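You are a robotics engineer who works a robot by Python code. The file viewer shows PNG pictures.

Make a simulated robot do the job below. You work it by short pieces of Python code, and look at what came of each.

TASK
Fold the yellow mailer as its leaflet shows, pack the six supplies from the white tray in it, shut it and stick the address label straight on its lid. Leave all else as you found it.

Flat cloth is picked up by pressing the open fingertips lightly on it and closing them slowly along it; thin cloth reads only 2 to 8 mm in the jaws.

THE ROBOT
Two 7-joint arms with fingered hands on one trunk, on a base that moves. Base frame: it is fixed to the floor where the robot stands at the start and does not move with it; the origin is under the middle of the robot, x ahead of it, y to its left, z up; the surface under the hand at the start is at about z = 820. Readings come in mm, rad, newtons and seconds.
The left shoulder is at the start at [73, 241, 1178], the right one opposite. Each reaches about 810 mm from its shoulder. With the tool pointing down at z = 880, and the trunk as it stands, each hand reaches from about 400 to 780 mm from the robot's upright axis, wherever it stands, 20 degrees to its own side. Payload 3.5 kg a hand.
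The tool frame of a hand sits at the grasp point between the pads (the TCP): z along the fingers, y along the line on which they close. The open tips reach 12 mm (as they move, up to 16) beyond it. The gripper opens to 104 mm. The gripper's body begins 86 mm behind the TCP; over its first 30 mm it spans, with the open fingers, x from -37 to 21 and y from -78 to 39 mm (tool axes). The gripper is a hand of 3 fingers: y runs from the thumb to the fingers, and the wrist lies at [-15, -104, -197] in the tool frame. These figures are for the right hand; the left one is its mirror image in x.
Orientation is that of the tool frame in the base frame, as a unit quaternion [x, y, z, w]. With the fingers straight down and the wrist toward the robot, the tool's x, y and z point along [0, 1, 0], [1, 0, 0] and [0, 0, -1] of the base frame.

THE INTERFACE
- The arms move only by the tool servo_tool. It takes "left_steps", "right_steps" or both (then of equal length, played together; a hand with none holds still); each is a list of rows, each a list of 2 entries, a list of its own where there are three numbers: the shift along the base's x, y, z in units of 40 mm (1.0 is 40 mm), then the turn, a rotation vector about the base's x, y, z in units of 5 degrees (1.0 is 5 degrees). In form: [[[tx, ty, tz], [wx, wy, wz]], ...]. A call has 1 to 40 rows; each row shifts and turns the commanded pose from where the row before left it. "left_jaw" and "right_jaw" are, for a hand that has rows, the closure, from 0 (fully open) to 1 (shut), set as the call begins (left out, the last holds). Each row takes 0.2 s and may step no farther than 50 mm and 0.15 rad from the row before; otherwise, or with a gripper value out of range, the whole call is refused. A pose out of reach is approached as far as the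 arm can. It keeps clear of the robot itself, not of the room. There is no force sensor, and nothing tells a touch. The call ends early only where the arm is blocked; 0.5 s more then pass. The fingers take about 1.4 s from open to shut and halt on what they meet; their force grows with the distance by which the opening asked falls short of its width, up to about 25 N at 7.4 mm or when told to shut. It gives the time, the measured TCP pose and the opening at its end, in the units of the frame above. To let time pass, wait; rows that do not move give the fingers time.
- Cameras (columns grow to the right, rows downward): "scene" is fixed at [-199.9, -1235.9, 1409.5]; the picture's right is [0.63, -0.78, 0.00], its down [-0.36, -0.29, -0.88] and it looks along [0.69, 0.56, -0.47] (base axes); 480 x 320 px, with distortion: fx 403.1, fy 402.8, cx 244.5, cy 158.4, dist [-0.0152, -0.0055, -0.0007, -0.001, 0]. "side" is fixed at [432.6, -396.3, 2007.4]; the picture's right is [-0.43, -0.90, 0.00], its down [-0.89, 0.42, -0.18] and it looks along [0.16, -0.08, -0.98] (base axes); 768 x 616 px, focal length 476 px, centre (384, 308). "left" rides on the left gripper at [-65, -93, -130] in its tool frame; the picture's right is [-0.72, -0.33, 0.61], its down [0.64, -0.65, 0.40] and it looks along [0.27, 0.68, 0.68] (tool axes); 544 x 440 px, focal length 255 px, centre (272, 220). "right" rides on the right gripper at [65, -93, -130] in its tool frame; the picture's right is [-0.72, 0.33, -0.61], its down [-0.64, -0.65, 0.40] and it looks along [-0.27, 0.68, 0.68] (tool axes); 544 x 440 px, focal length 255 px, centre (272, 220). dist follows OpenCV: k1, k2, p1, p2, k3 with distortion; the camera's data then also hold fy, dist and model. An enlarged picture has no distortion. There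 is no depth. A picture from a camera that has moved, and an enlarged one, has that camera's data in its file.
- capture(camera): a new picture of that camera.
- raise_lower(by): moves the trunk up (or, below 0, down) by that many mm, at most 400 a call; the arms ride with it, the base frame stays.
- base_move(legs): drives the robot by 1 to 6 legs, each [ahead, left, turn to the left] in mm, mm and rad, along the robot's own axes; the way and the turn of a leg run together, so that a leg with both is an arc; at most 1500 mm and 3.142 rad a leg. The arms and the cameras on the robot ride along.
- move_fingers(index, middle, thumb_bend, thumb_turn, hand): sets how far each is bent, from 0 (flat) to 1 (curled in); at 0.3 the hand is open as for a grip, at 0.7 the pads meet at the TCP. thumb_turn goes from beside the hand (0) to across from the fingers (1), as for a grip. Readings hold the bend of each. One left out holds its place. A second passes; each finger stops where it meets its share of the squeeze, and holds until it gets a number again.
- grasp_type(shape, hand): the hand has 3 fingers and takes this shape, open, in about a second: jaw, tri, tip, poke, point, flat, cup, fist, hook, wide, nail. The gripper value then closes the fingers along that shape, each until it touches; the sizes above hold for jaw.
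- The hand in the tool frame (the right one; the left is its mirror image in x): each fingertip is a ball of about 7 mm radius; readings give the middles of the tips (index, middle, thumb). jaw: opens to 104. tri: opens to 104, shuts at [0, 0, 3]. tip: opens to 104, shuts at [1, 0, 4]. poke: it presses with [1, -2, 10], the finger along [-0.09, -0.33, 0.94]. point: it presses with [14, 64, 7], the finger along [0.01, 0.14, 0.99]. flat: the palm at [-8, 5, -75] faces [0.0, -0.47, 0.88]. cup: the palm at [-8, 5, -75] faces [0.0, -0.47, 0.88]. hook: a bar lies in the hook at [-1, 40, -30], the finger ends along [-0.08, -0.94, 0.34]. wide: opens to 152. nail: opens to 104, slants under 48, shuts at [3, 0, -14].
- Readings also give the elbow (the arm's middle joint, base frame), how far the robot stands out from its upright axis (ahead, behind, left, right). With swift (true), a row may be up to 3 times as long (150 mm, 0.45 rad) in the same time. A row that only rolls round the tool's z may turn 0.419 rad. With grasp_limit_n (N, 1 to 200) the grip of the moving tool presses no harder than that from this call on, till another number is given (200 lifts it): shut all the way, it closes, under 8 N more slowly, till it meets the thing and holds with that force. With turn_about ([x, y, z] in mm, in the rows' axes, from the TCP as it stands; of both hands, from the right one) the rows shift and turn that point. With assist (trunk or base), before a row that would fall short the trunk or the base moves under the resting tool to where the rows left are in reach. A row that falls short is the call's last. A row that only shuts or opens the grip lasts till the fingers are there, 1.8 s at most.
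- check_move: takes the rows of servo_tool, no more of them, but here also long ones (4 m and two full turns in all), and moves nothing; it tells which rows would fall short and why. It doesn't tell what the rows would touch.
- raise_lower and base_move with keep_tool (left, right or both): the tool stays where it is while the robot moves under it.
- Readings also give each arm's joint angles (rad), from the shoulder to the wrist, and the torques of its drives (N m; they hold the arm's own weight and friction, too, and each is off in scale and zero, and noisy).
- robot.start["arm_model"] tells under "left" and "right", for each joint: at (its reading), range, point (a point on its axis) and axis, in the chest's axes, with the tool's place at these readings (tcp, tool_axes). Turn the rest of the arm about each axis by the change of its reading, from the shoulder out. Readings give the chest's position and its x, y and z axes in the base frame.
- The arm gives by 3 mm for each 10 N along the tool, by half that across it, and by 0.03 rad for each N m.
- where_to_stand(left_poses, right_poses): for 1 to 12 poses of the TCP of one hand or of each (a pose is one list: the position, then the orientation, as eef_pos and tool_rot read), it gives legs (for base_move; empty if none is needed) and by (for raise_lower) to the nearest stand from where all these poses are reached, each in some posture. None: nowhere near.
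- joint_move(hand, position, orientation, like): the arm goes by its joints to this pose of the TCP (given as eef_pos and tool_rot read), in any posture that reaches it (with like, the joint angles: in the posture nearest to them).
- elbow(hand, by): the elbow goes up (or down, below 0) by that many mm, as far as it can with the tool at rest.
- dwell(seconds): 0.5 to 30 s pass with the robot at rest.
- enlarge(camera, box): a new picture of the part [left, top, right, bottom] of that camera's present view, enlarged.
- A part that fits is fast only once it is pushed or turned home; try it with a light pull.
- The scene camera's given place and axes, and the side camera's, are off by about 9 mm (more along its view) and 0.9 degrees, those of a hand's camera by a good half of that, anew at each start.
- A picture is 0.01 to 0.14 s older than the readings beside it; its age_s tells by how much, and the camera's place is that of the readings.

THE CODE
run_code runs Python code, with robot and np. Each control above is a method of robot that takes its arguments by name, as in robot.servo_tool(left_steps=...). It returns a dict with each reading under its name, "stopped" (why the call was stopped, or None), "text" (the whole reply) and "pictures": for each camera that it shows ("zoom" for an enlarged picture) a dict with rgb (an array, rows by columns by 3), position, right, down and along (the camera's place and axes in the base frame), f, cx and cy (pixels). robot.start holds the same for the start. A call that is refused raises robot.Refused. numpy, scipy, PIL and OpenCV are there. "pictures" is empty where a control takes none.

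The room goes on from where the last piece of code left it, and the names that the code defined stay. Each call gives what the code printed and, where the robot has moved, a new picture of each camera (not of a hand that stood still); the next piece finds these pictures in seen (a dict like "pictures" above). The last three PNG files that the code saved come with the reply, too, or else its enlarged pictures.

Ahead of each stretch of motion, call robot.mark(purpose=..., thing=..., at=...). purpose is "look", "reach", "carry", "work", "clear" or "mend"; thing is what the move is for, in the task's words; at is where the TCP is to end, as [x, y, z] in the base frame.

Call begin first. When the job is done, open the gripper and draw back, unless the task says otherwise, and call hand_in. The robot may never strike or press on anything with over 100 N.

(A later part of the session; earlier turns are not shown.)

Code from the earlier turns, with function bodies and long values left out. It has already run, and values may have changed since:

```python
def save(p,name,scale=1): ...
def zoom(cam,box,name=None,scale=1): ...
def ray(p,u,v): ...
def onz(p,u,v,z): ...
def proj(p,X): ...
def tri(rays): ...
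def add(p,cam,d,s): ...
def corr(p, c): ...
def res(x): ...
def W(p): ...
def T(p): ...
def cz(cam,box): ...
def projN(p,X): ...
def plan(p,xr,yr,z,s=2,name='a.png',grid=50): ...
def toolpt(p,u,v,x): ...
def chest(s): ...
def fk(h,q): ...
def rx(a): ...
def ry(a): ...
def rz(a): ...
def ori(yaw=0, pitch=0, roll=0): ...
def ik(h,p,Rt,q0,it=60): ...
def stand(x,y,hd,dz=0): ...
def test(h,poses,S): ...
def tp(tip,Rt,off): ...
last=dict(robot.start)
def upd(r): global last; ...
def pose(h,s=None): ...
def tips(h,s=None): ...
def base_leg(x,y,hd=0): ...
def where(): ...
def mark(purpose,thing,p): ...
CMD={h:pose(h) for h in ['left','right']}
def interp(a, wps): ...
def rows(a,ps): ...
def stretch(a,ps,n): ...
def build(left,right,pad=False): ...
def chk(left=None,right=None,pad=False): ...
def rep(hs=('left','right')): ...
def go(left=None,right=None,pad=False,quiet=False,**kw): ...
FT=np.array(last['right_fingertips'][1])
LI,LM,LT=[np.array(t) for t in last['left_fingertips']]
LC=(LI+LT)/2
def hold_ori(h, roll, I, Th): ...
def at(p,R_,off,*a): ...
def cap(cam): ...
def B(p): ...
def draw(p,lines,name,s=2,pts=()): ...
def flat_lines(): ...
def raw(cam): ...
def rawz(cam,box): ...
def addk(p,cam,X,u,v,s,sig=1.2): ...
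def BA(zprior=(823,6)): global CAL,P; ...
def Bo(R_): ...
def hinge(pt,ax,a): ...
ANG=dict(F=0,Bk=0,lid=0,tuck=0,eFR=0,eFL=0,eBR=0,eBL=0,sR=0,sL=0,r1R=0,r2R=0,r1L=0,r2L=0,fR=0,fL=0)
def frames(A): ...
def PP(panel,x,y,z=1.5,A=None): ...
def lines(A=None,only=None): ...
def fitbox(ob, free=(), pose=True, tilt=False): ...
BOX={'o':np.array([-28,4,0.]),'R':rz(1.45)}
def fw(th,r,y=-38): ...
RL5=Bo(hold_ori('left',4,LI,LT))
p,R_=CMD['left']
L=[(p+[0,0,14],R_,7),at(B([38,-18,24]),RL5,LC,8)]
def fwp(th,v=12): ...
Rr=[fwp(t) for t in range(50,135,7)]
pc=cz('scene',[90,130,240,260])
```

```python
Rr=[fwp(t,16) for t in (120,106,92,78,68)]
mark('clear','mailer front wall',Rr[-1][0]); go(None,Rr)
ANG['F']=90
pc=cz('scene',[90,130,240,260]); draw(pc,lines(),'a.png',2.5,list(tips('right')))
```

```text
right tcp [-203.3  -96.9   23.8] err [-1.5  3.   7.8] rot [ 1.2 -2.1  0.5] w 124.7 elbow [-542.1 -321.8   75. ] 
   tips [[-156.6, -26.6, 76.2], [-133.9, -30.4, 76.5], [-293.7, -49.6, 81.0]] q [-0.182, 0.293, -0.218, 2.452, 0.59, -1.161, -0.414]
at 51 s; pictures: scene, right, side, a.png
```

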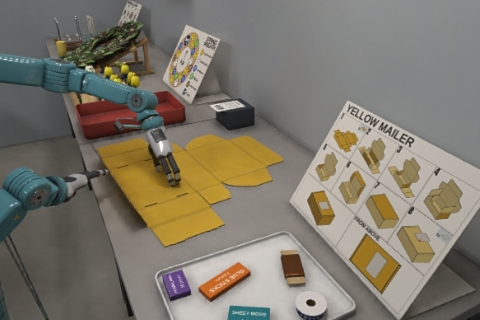

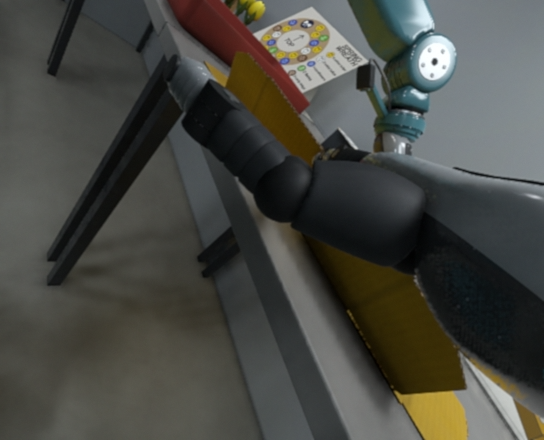

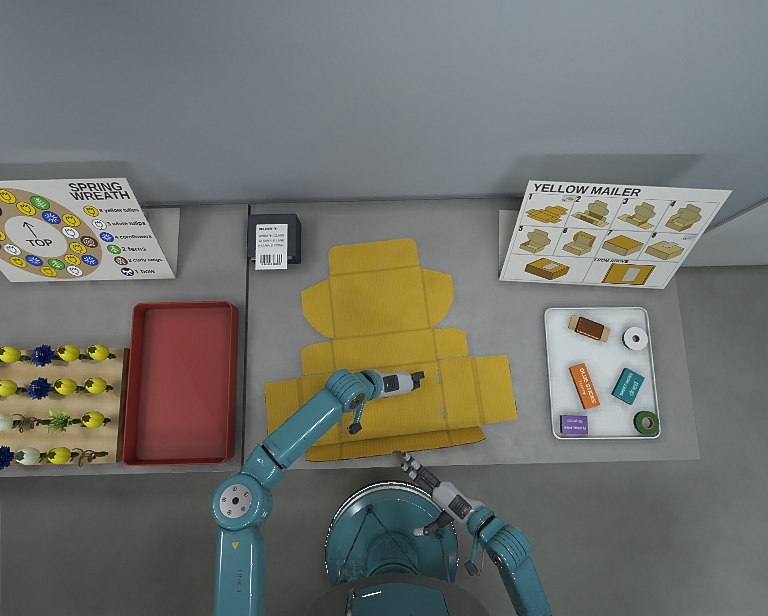

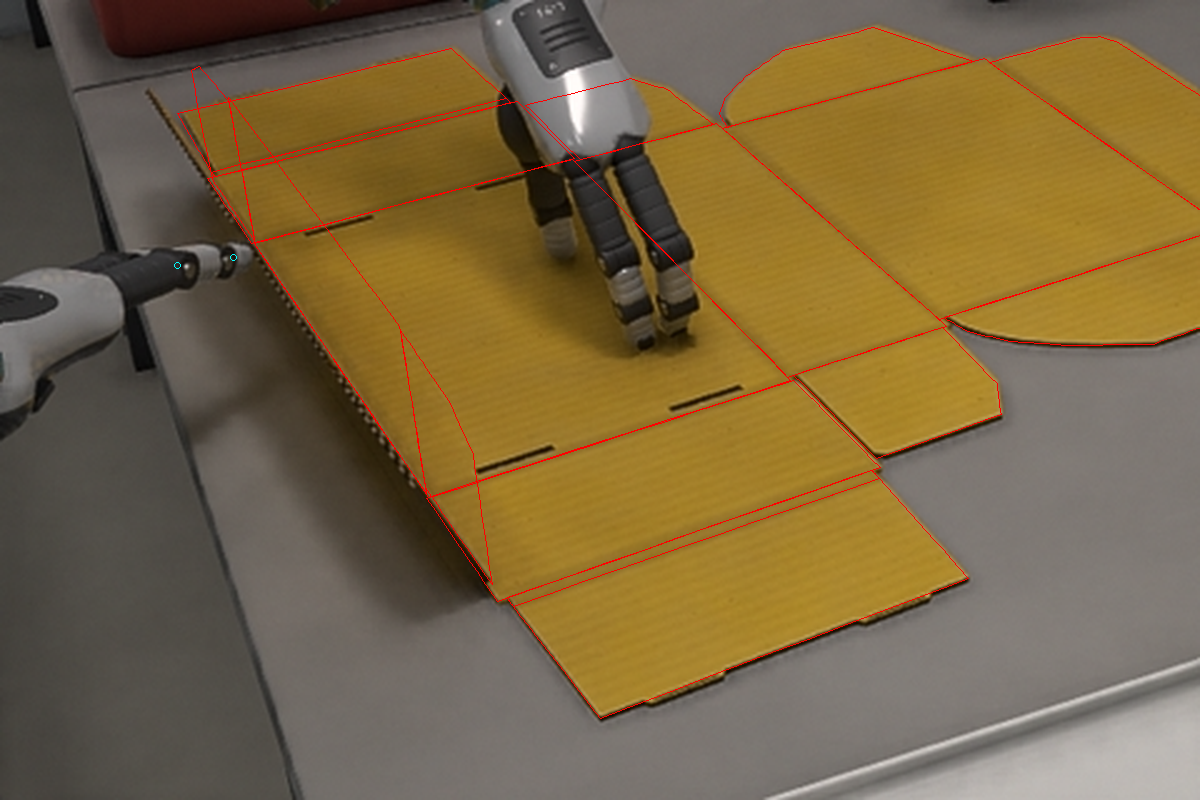

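```python
fitbox([(pc,2.5,'eFR',-149,-206,413,486),(pc,2.5,'eFL',-149,206,149,90)],['F'],pose=False)
Rr=[at(B([-146,-40,48]),ori(54,20),FT,14)]
mark('look','mailer front wall',Rr[-1][0]); go(None,Rr)
pc=cz('scene',[90,130,240,260]); draw(pc,lines(),'a.png',2.5,list(tips('right')))
```

```text
fit [68.8] res [ 0.8 -1.5 -1.9 -0.3]
right tcp [-220.7 -118.7    0.2] err [-2.6  3.1  5.8] rot [ 0.5 -1.5  0.7] w 124.7 elbow [-563.2 -371.1  101.2] 
   tips [[-185.3, -45.6, 57.4], [-166.7, -48.3, 50.6], [-318.5, -85.8, 55.4]] q [-0.281, 0.461, -0.141, 2.37, 0.901, -0.953, -0.642]
at 53 s; pictures: scene, right, side, a.png
```

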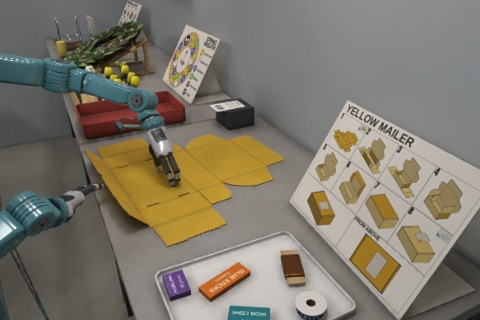

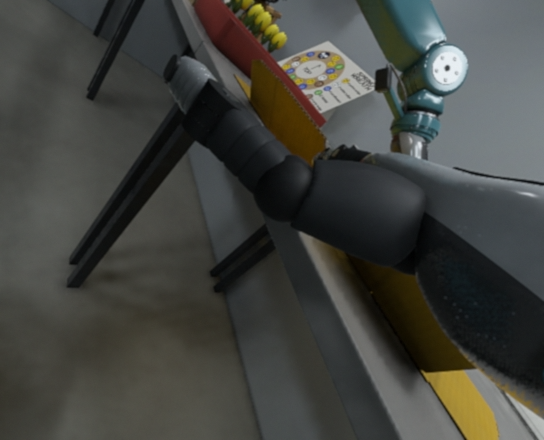

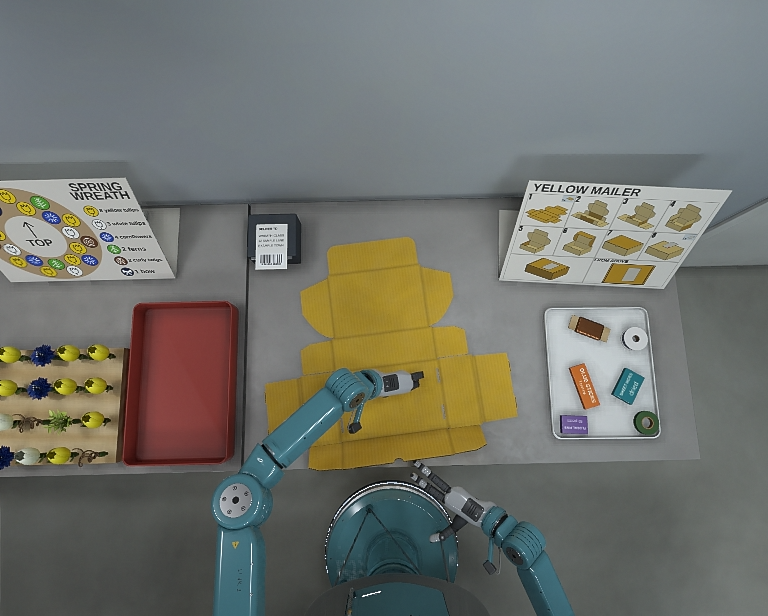

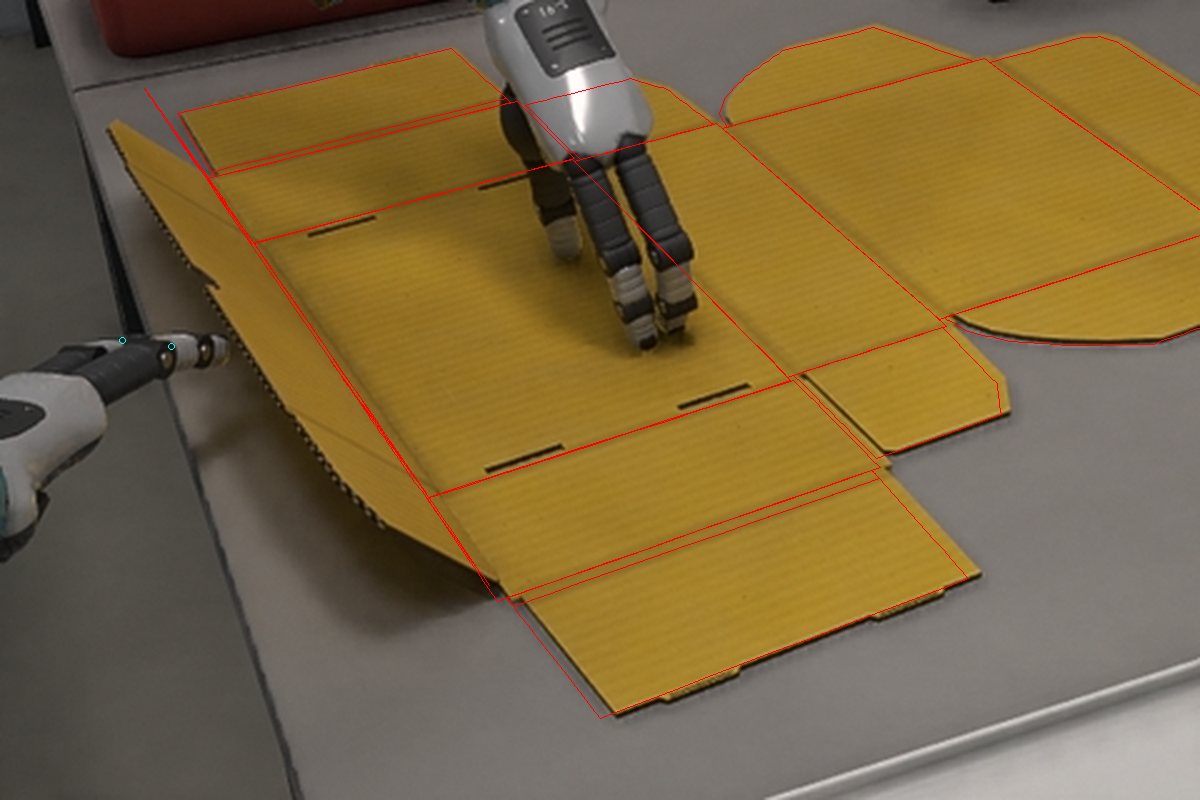

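```python
print(last['right_fingertips'],last['right_bend'],last['right_joint torques'])
save(cz('scene',[85,165,135,205]),'a.png',2)
save(cz('side',[385,435,465,495]),'b.png',1.4)
save(cap('left'),'c.png',2)
```

```text
[[12.4, 95.5, -24.4], [-4.2, 100.9, -14.8], [97.9, -7.0, -63.7]] [0.0, 0.03, 0.38, 0.18] [1.02, 4.02, 2.7, 1.95, -0.69, 0.52, 0.5]
at 53 s; pictures: a.png, b.png, c.png
```

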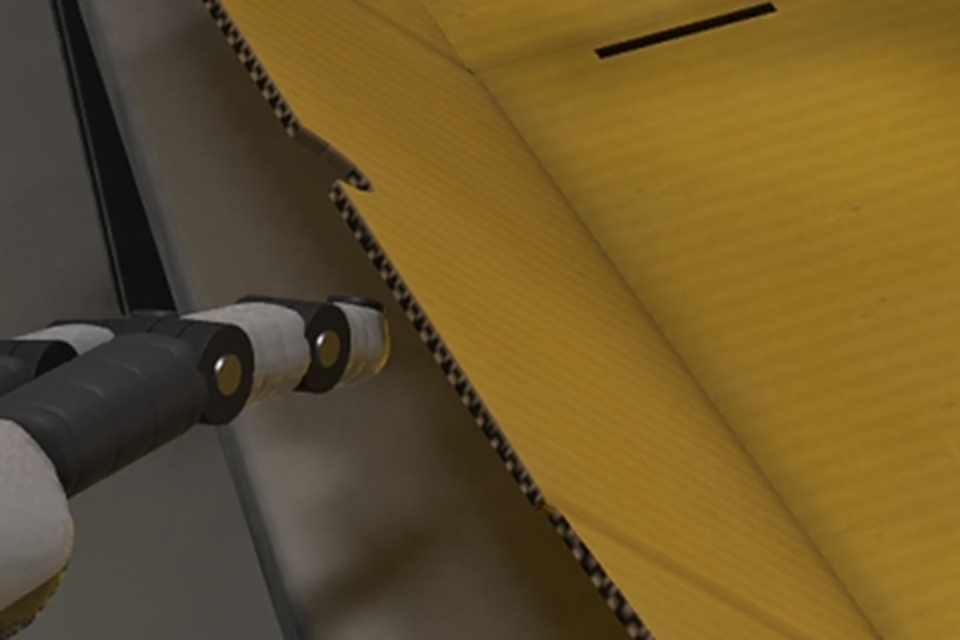

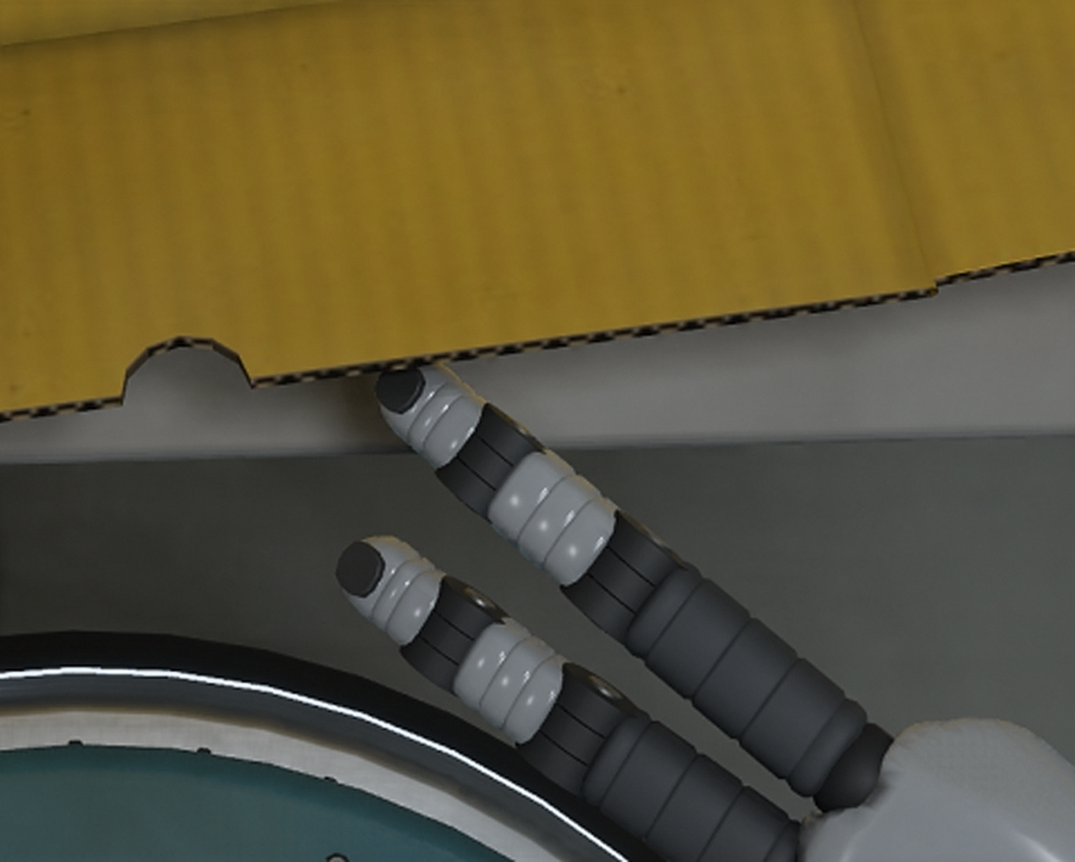

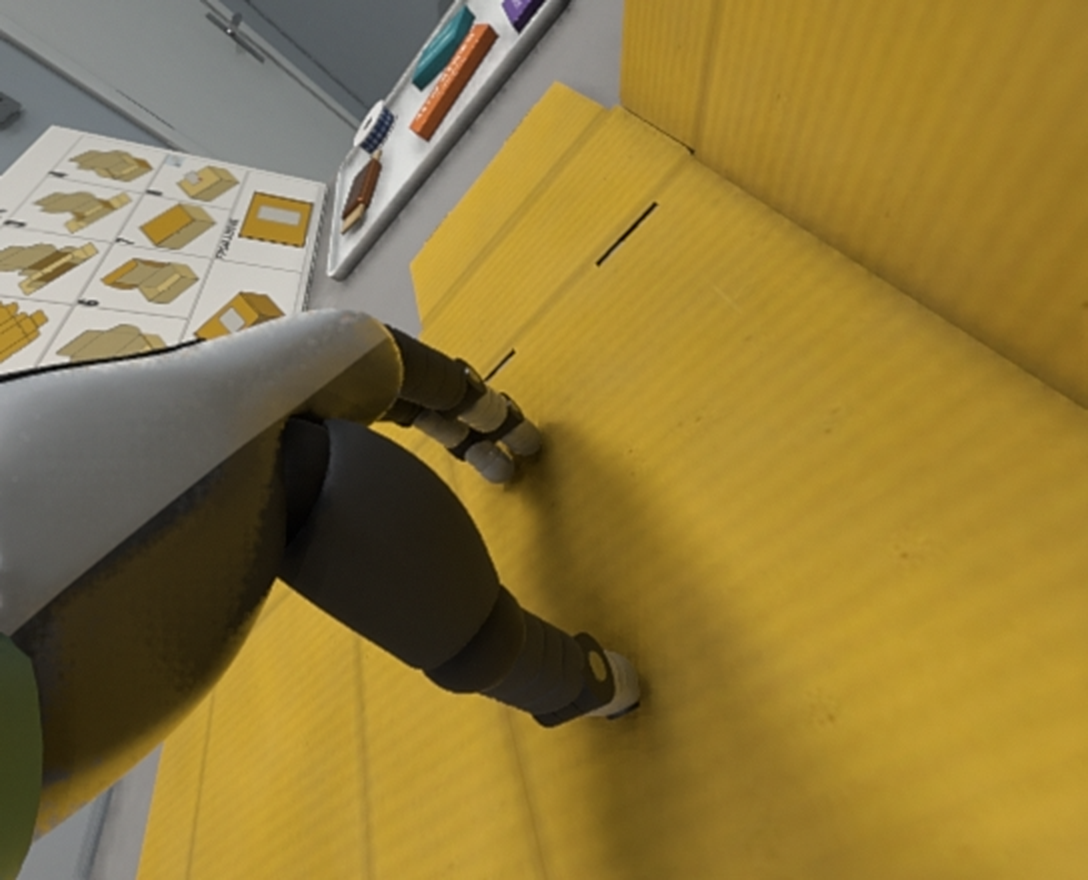

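```python
za=cz('scene',[85,165,135,205]);zb=cz('side',[385,435,465,495]);ps=cz('side',[250,320,530,480])
X,e=tri([ray(za,362/2,340/2),ray(zb,415/1.4,398/1.4)]);X=T(X);print('middle tip',X,e,tips('right')[1])
fitbox([(pc,2.5,'eFR',-149,-206,386,529),(pc,2.5,'eFL',-149,206,115,120),(pc,2.5,'r2R',78,-301,981,573),(pc,2.5,'r2R',-78,-301,617,713),(pc,2.5,'r2L',-78,301,182,114),(pc,2.5,'r2L',78,301,456,48),(zb,1.4,'F',-166,-127,936,290),(zb,1.4,'F',-166,-11.5,252,385)],['F'])
b=BOX['R'].T@(X-BOX['o']);print(b,np.hypot(b[0]+84,b[2]-1.5),np.degrees(np.arctan2(b[2]-1.5,-84-b[0])))
draw(zb,lines(),'a.png',1.4,list(tips('right')))
save(cz('right',[250,90,400,210]),'b.png',2)
```

```text
middle tip [-151.   -54.7   49.8] [1.6, 1.6] [-166.7  -48.3   50.6]
fit [-9.9 -0.7  5.9 47.6] res [-1.2 -1.3 -0.   1.3  0.9  0.8  0.4  1.1  0.1  0.3 -0.4  0.6 -1.4 -0.   0.  -0.9]
[-145.9  -39.3   49.8] 78.52530462197278 37.93192283283785
at 53 s; pictures: a.png, b.png
```

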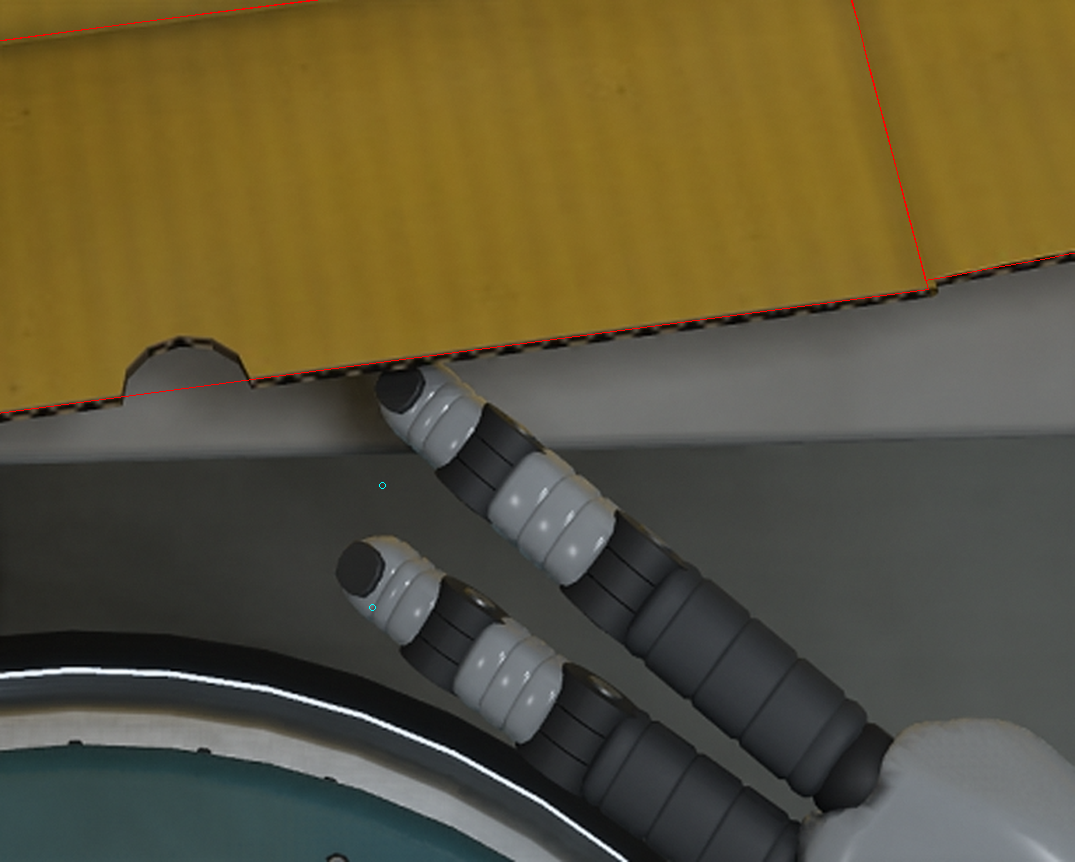

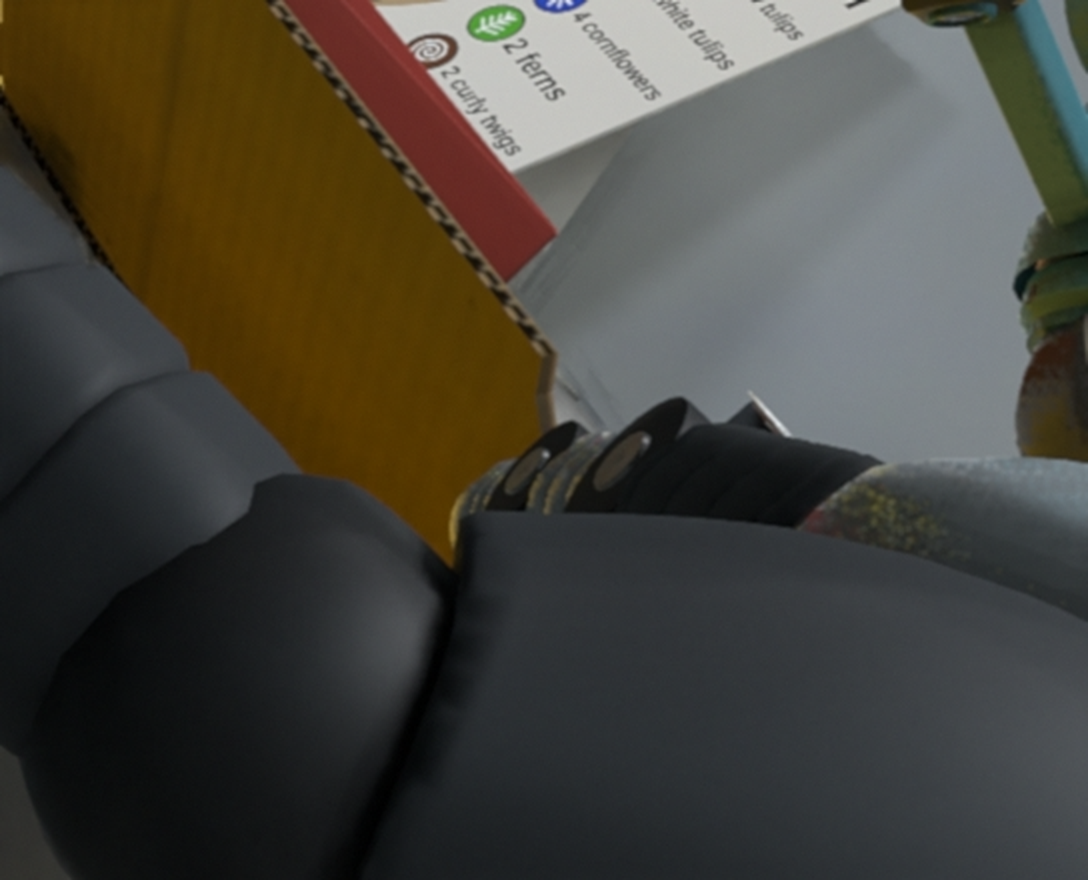

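```python
p,R_=CMD['right']
Rr=[(p+[-16,-12,6],R_,7)]
mark('clear','mailer front wall',Rr[-1][0]); r=go(None,Rr); print(r['text'][:200])
print(last['right_fingertips'],last['right_bend'],last['right_joint torques']);rep(['left'])
pc=cz('scene',[90,130,240,260]); draw(pc,lines(),'a.png',2.5,list(tips('right')))
```

```text
right tcp [-234.2 -133.     2. ] err [-0.1  0.8  1.6] rot [ 0.1 -0.4 -0.1] w 124.6 elbow [-577.9 -382.   109.6] 
   tips [[-196.6, -60.1, 58.0], [-170.6, -64.2, 57.0], [-330.4, -98.3, 58.9]] q [-0.346, 0.496, -0.091, 2.409, 0.929, -0.948, -0.632]
time_s: 53.8
left_eef_pos: [444.8, -430.3, 833.5]
left_tool_rot: [0.99, -0.139, 0.035, 0.009]
left_width: 83.0
left_shape: jaw
left_bend: [0.38, 0.38, 0.39, 0.99]
left_fingertips: [[-6.0, 49.0, 3.8], 
[[12.4, 95.5, -24.4], [-11.1, 106.4, -19.2], [97.9, -7.0, -63.7]] [0.0, 0.0, 0.39, 0.18] [0.26, 3.0, 1.05, 3.56, 0.49, 0.63, 0.17]
left tcp [ 29.7 -14.6  13.7] err [ 1.  -0.8  8. ] rot [ 0.2 -0.1 -0. ] w 83.0 elbow [-185.1  276.1  269. ] 
   tips [[31.3, -63.9, 9.9], [47.8, -60.8, 11.3], [23.6, 33.2, 10.4]] q [1.405, 0.218, -1.536, 1.045, 1.71, -0.829, -0.78]
at 54 s; pictures: scene, right, side, a.png
```

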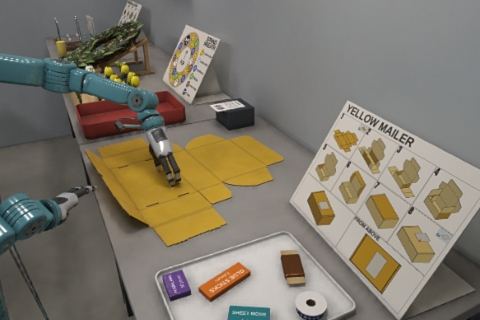

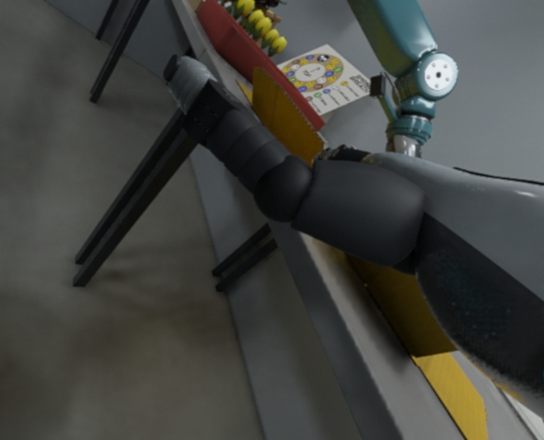

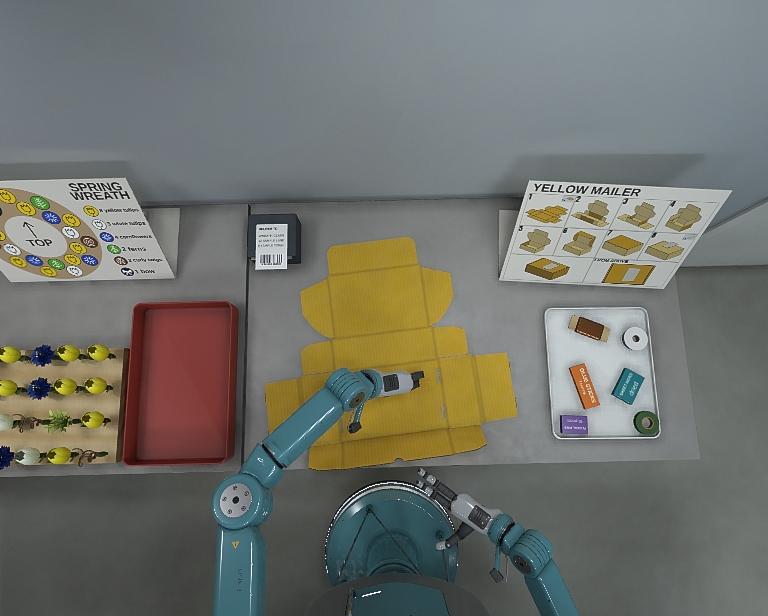

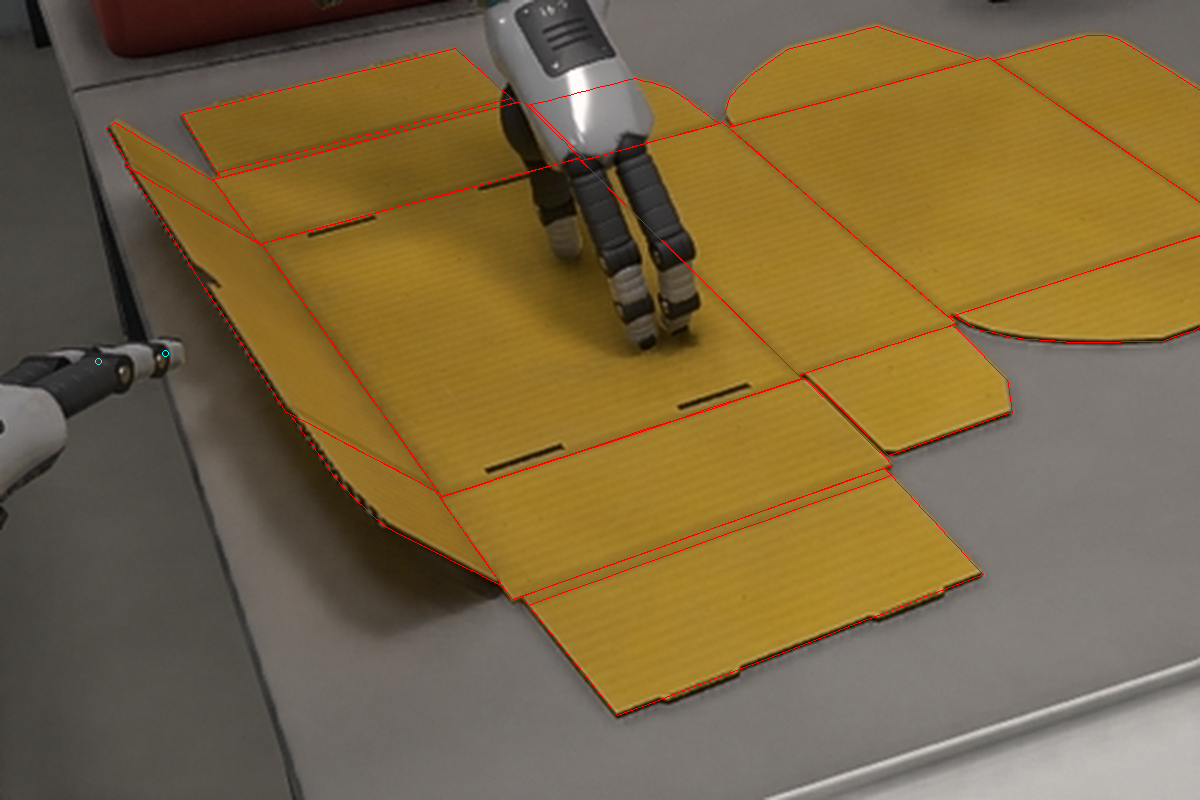

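```python
def fwp(th,v=13,y=-52): return at(fw(th,np.interp(th,[45,150],[60,52]),y),ori(48,np.interp(th,[40,150],[14,5])),FT,v)
Rr=[fwp(35,15)]+[fwp(t) for t in range(47,153,13)]
if chk(None,Rr):
    mark('mend','mailer front wall',Rr[-1][0]); go(None,Rr)
print(last['right_fingertips'],last['right_joint torques'])
upd(robot.dwell(seconds=2)); rep(['right']); print(last['right_fingertips'],last['right_joint torques'])
ANG['F']=150
pc=cz('scene',[90,130,240,260]); draw(pc,lines(),'a.png',2,list(tips('right')))
for seq in ([135,120,105],[92],[79],[66]):
    Rr=[fwp(t) for t in seq]
    go(None,Rr); print(last['right_fingertips'][1],last['right_joint torques'])
    ANG['F']=seq[-1]; pc=cz('scene',[90,130,240,260]); draw(pc,lines(only=['F','eFR','eFL']),'s%d.png'%seq[-1],1.5,list(tips('right')))
    break
```

```text
15 rows: every row is in reach
right tcp [-125.6 -124.2   10.4] err [-1.9  2.5  4.1] rot [ 0.8 -1.3  0.6] w 124.6 elbow [-425.8 -327.7   73.2] 
   tips [[-74.2, -46.6, 45.3], [-45.8, -49.0, 50.7], [-208.8, -69.8, 72.1]] q [0.213, 0.318, -0.257, 2.168, 0.651, -1.405, -0.347]
[[12.4, 95.5, -24.4], [-10.5, 113.0, -27.7], [97.9, -7.0, -63.7]] [4.76, 1.92, 1.56, 1.74, -0.73, 0.23, 0.46]
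right tcp [-124.2 -123.    13.4] err [-0.5  3.7  7.1] rot [ 1.4 -2.3  0.7] w 124.7 elbow [-429.1 -327.2   71.5] 
   tips [[-73.5, -45.8, 50.1], [-48.0, -52.2, 46.9], [-208.5, -69.4, 74.2]] q [0.209, 0.316, -0.253, 2.176, 0.654, -1.393, -0.354]
[[12.4, 95.5, -24.4], [-11.0, 106.9, -19.3], [97.9, -7.0, -63.7]] [2.23, 4.85, 1.53, 0.27, -1.18, -0.97, 0.37]
right tcp [-159.7 -127.9   23.7] err [-2.4  0.9  0.8] rot [ 0.  -0.4  0. ] w 124.6 elbow [-460.5 -338.8   71.2] 
   tips [[-108.5, -52.2, 62.6], [-83.4, -55.9, 65.3], [-244.0, -74.7, 85.0]] q [0.089, 0.351, -0.213, 2.327, 0.663, -1.391, -0.316]
[-8.8, 109.8, -24.7] [3.49, 2.78, 1.51, 3.04, -0.12, 0.75, 0.2]
at 62 s; pictures: scene, right, side, a.png, s105.png
```

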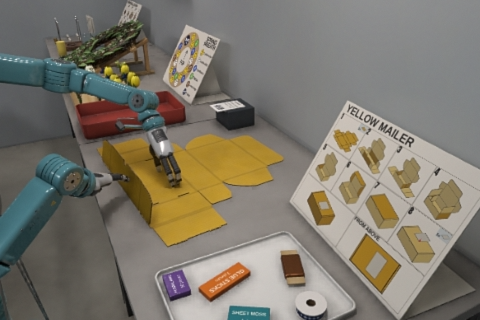

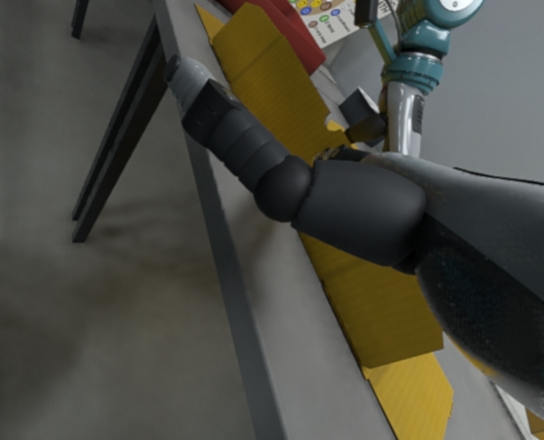

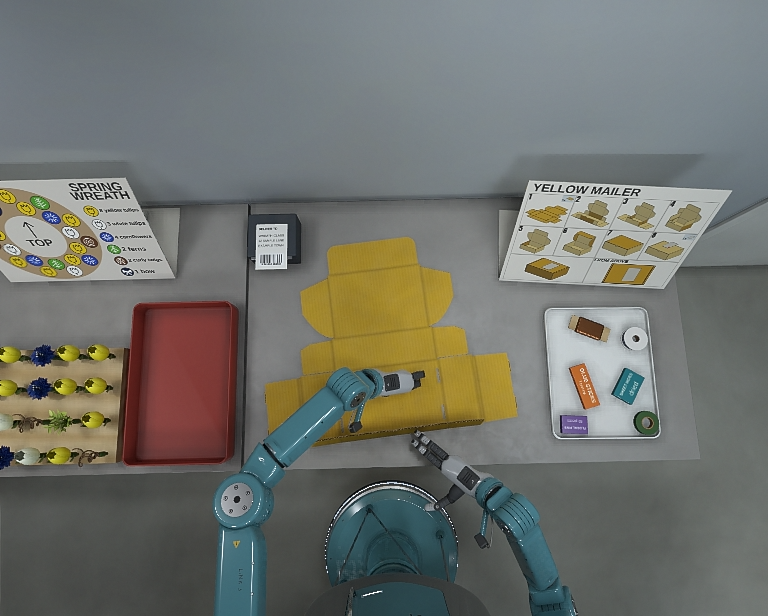

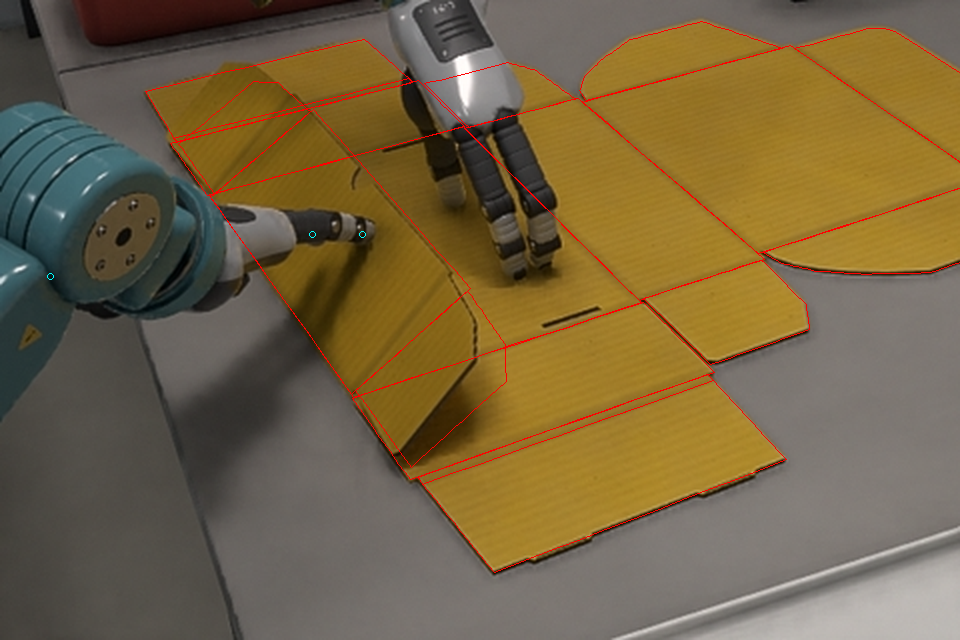

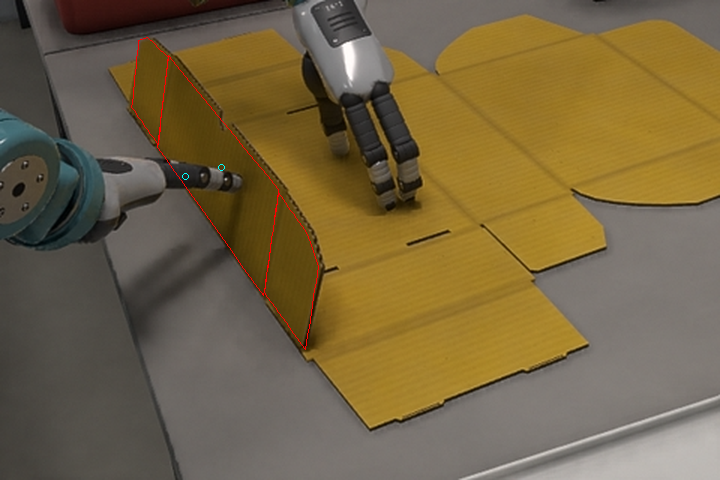

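```python
mark('clear','mailer front wall',fwp(60)[0])
go(None,[fwp(t) for t in (92,78)]); print(last['right_fingertips'][1],last['right_joint torques'])
ANG['F']=80; pc=cz('scene',[90,130,240,260]); draw(pc,lines(only=['F','eFR','eFL']),'a.png',2,list(tips('right')))
```

```text
right tcp [-185.6 -130.3   17.9] err [-2.9  0.2  0.2] rot [-0.  -0.1 -0.4] w 124.7 elbow [-499.7 -346.4   76. ] 
   tips [[-134.7, -56.0, 59.9], [-112.4, -61.1, 57.3], [-270.8, -78.2, 79.0]] q [-0.047, 0.374, -0.183, 2.4, 0.661, -1.307, -0.339]
[-7.5, 106.1, -19.7] [3.13, 2.42, 1.17, 3.37, 0.29, 0.7, 0.16]
at 63 s; pictures: scene, right, side, a.png
```

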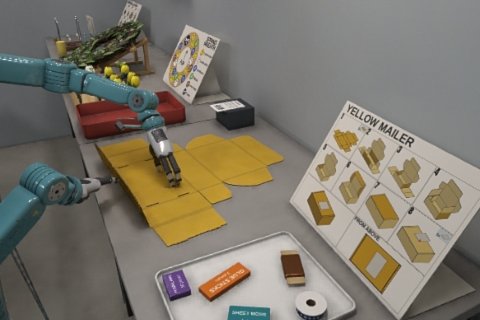

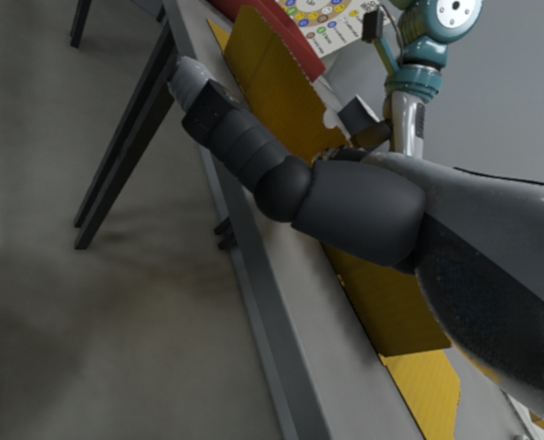

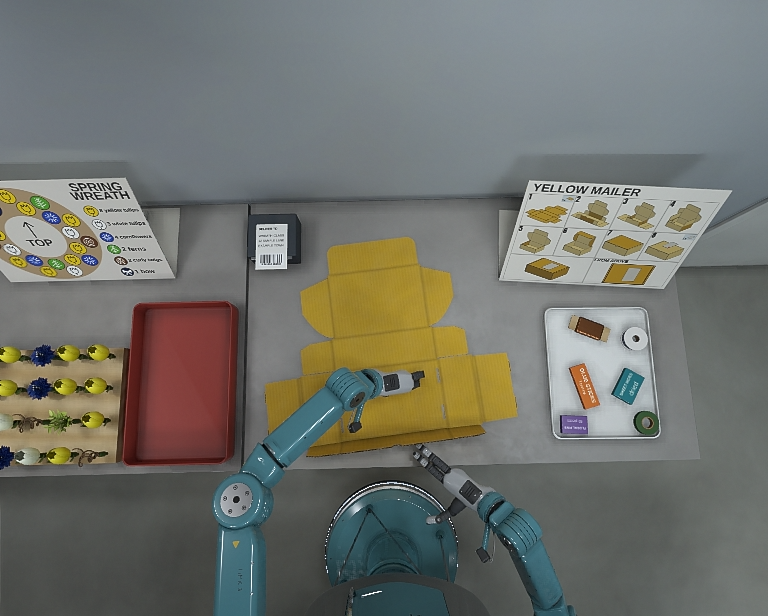

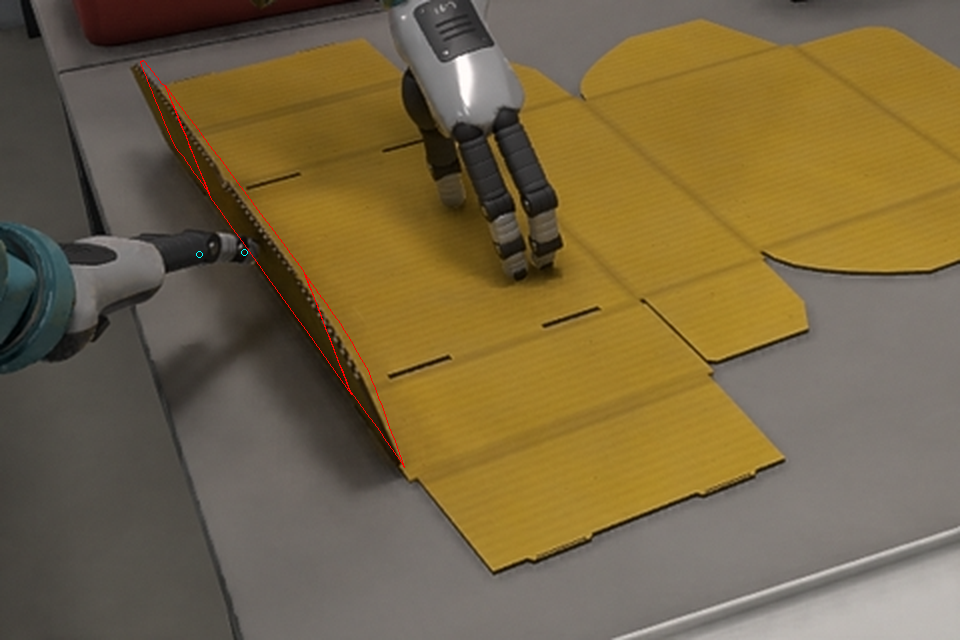

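```python
go(None,[fwp(62),at(B([-150,-66,42]),ori(54,15),FT,16)]); print(last['right_fingertips'][1],last['right_joint torques'])
ANG['F']=54; pc=cz('scene',[90,130,240,260]); draw(pc,lines(only=['F','eFR','eFL']),'a.png',2,list(tips('right')))
```

```text
right tcp [-217.4 -152.5   -2.2] err [0.1 1.5 1.1] rot [ 0.1 -0.5 -0.2] w 124.7 elbow [-550.9 -379.2  101.3] 
   tips [[-177.0, -76.0, 46.6], [-151.4, -80.0, 45.9], [-310.6, -113.5, 56.8]] q [-0.255, 0.489, -0.059, 2.382, 0.915, -1.087, -0.586]
[-10.7, 106.8, -20.5] [1.57, 2.92, 1.16, 3.46, 0.39, 0.51, 0.19]
at 65 s; pictures: scene, right, side, a.png
```

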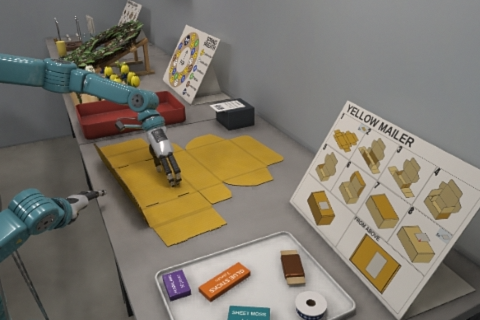

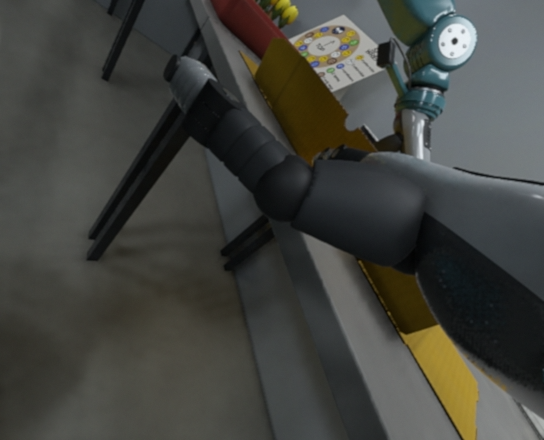

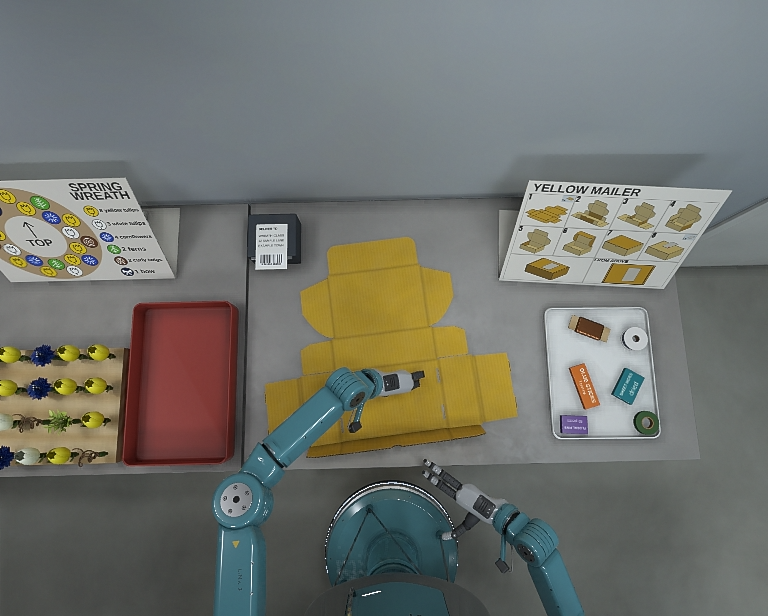

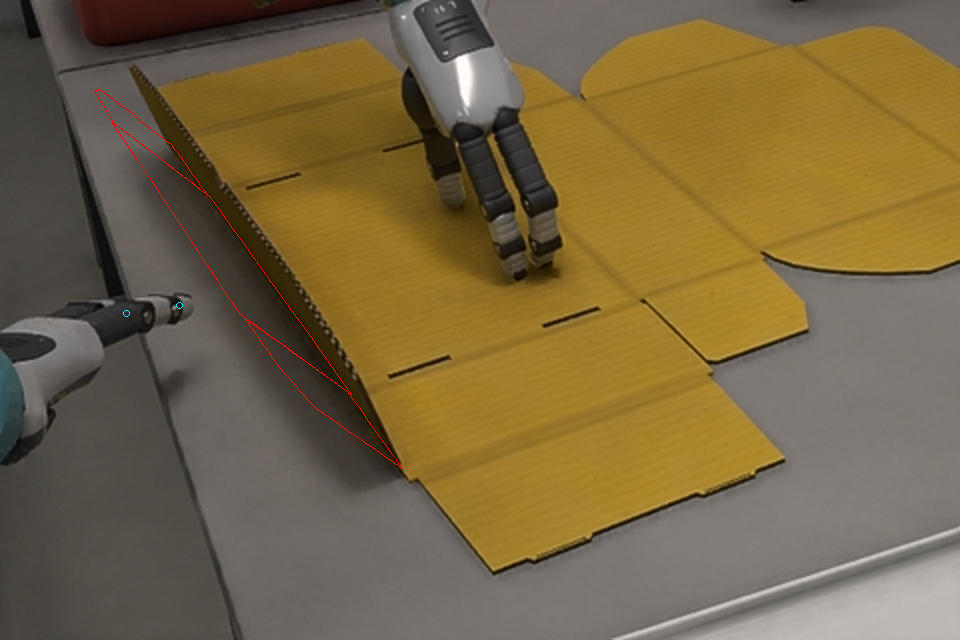

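```python
fitbox([(pc,2,'eFR',-149,-206,358,375),(pc,2,'eFL',-149,206,134,66)],['F'],pose=False)
RL0=hold_ori('left',0,LI,LT)
L=[at(B([38,-18,17]),RL5,LC,7),at(B([-55,0,17]),Bo(RL0),LC,22)]
Rr=[at([-165,-150,110],ori(56,12),FT),at([-90,-290,125],ori(60,10),FT)]
if chk(L,Rr):
    mark('reach','mailer front crease',L[-1][0]); go(L,Rr,left_jaw=0)
    mark('reach','mailer back wall',[70,-180,30])
    r=upd(robot.base_move(legs=[[0,0,float(np.radians(13))]],keep_tool='left')); where()
    for h in CMD: CMD[h]=pose(h)
    rep()
```

```text
fit [75.9] res [ 0.7  0.3 -0.6 -0.2]
8 rows: every row is in reach
left tcp [-62.6  -6.3  18.4] err [-1.3  0.2 -1.1] rot [ 0.1 -0.  -0.1] w 94.5 elbow [-198.3  339.1  276.2] 
   tips [[-59.5, -64.7, 15.5], [-42.6, -63.1, 14.3], [-72.6, 51.3, 16.7]] q [1.433, 0.433, -1.642, 1.562, 1.525, -0.754, -0.358]
right tcp [-151.4 -371.6   91.4] err [-2.4  0.3  3.1] rot [ 0.4 -0.1 -0.1] w 124.7 elbow [-474.5 -493.7  190.9] 
   tips [[-117.3, -287.9, 132.7], [-91.4, -289.3, 130.9], [-245.3, -338.5, 152.9]] q [-0.03, 0.958, 0.386, 1.913, 1.7, -1.398, -0.922]
base [-545.8    2.2] hd 12.8 chest [-493.4   12.9  361. ]
left tcp [-63.2  -6.6  17.3] err [0. 0. 0.] rot [0. 0. 0.] w 94.5 elbow [-242.1  308.5  263.8] 
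   tips [[-60.0, -65.1, 14.4], [-43.2, -63.4, 13.0], [-73.4, 50.9, 15.6]] q [1.407, 0.07, -1.599, 1.22, 1.662, -0.859, -0.621]
right tcp [ -78.  -272.7   89.1] err [0. 0. 0.] rot [0. 0. 0.] w 124.7 elbow [-365.9 -466.7  194.1] 
   tips [[-63.4, -183.4, 130.0], [-37.9, -178.9, 128.1], [-176.8, -261.3, 150.7]] q [-0.03, 0.956, 0.382, 1.915, 1.695, -1.395, -0.922]
at 70 s; pictures: scene, right, left, side
```

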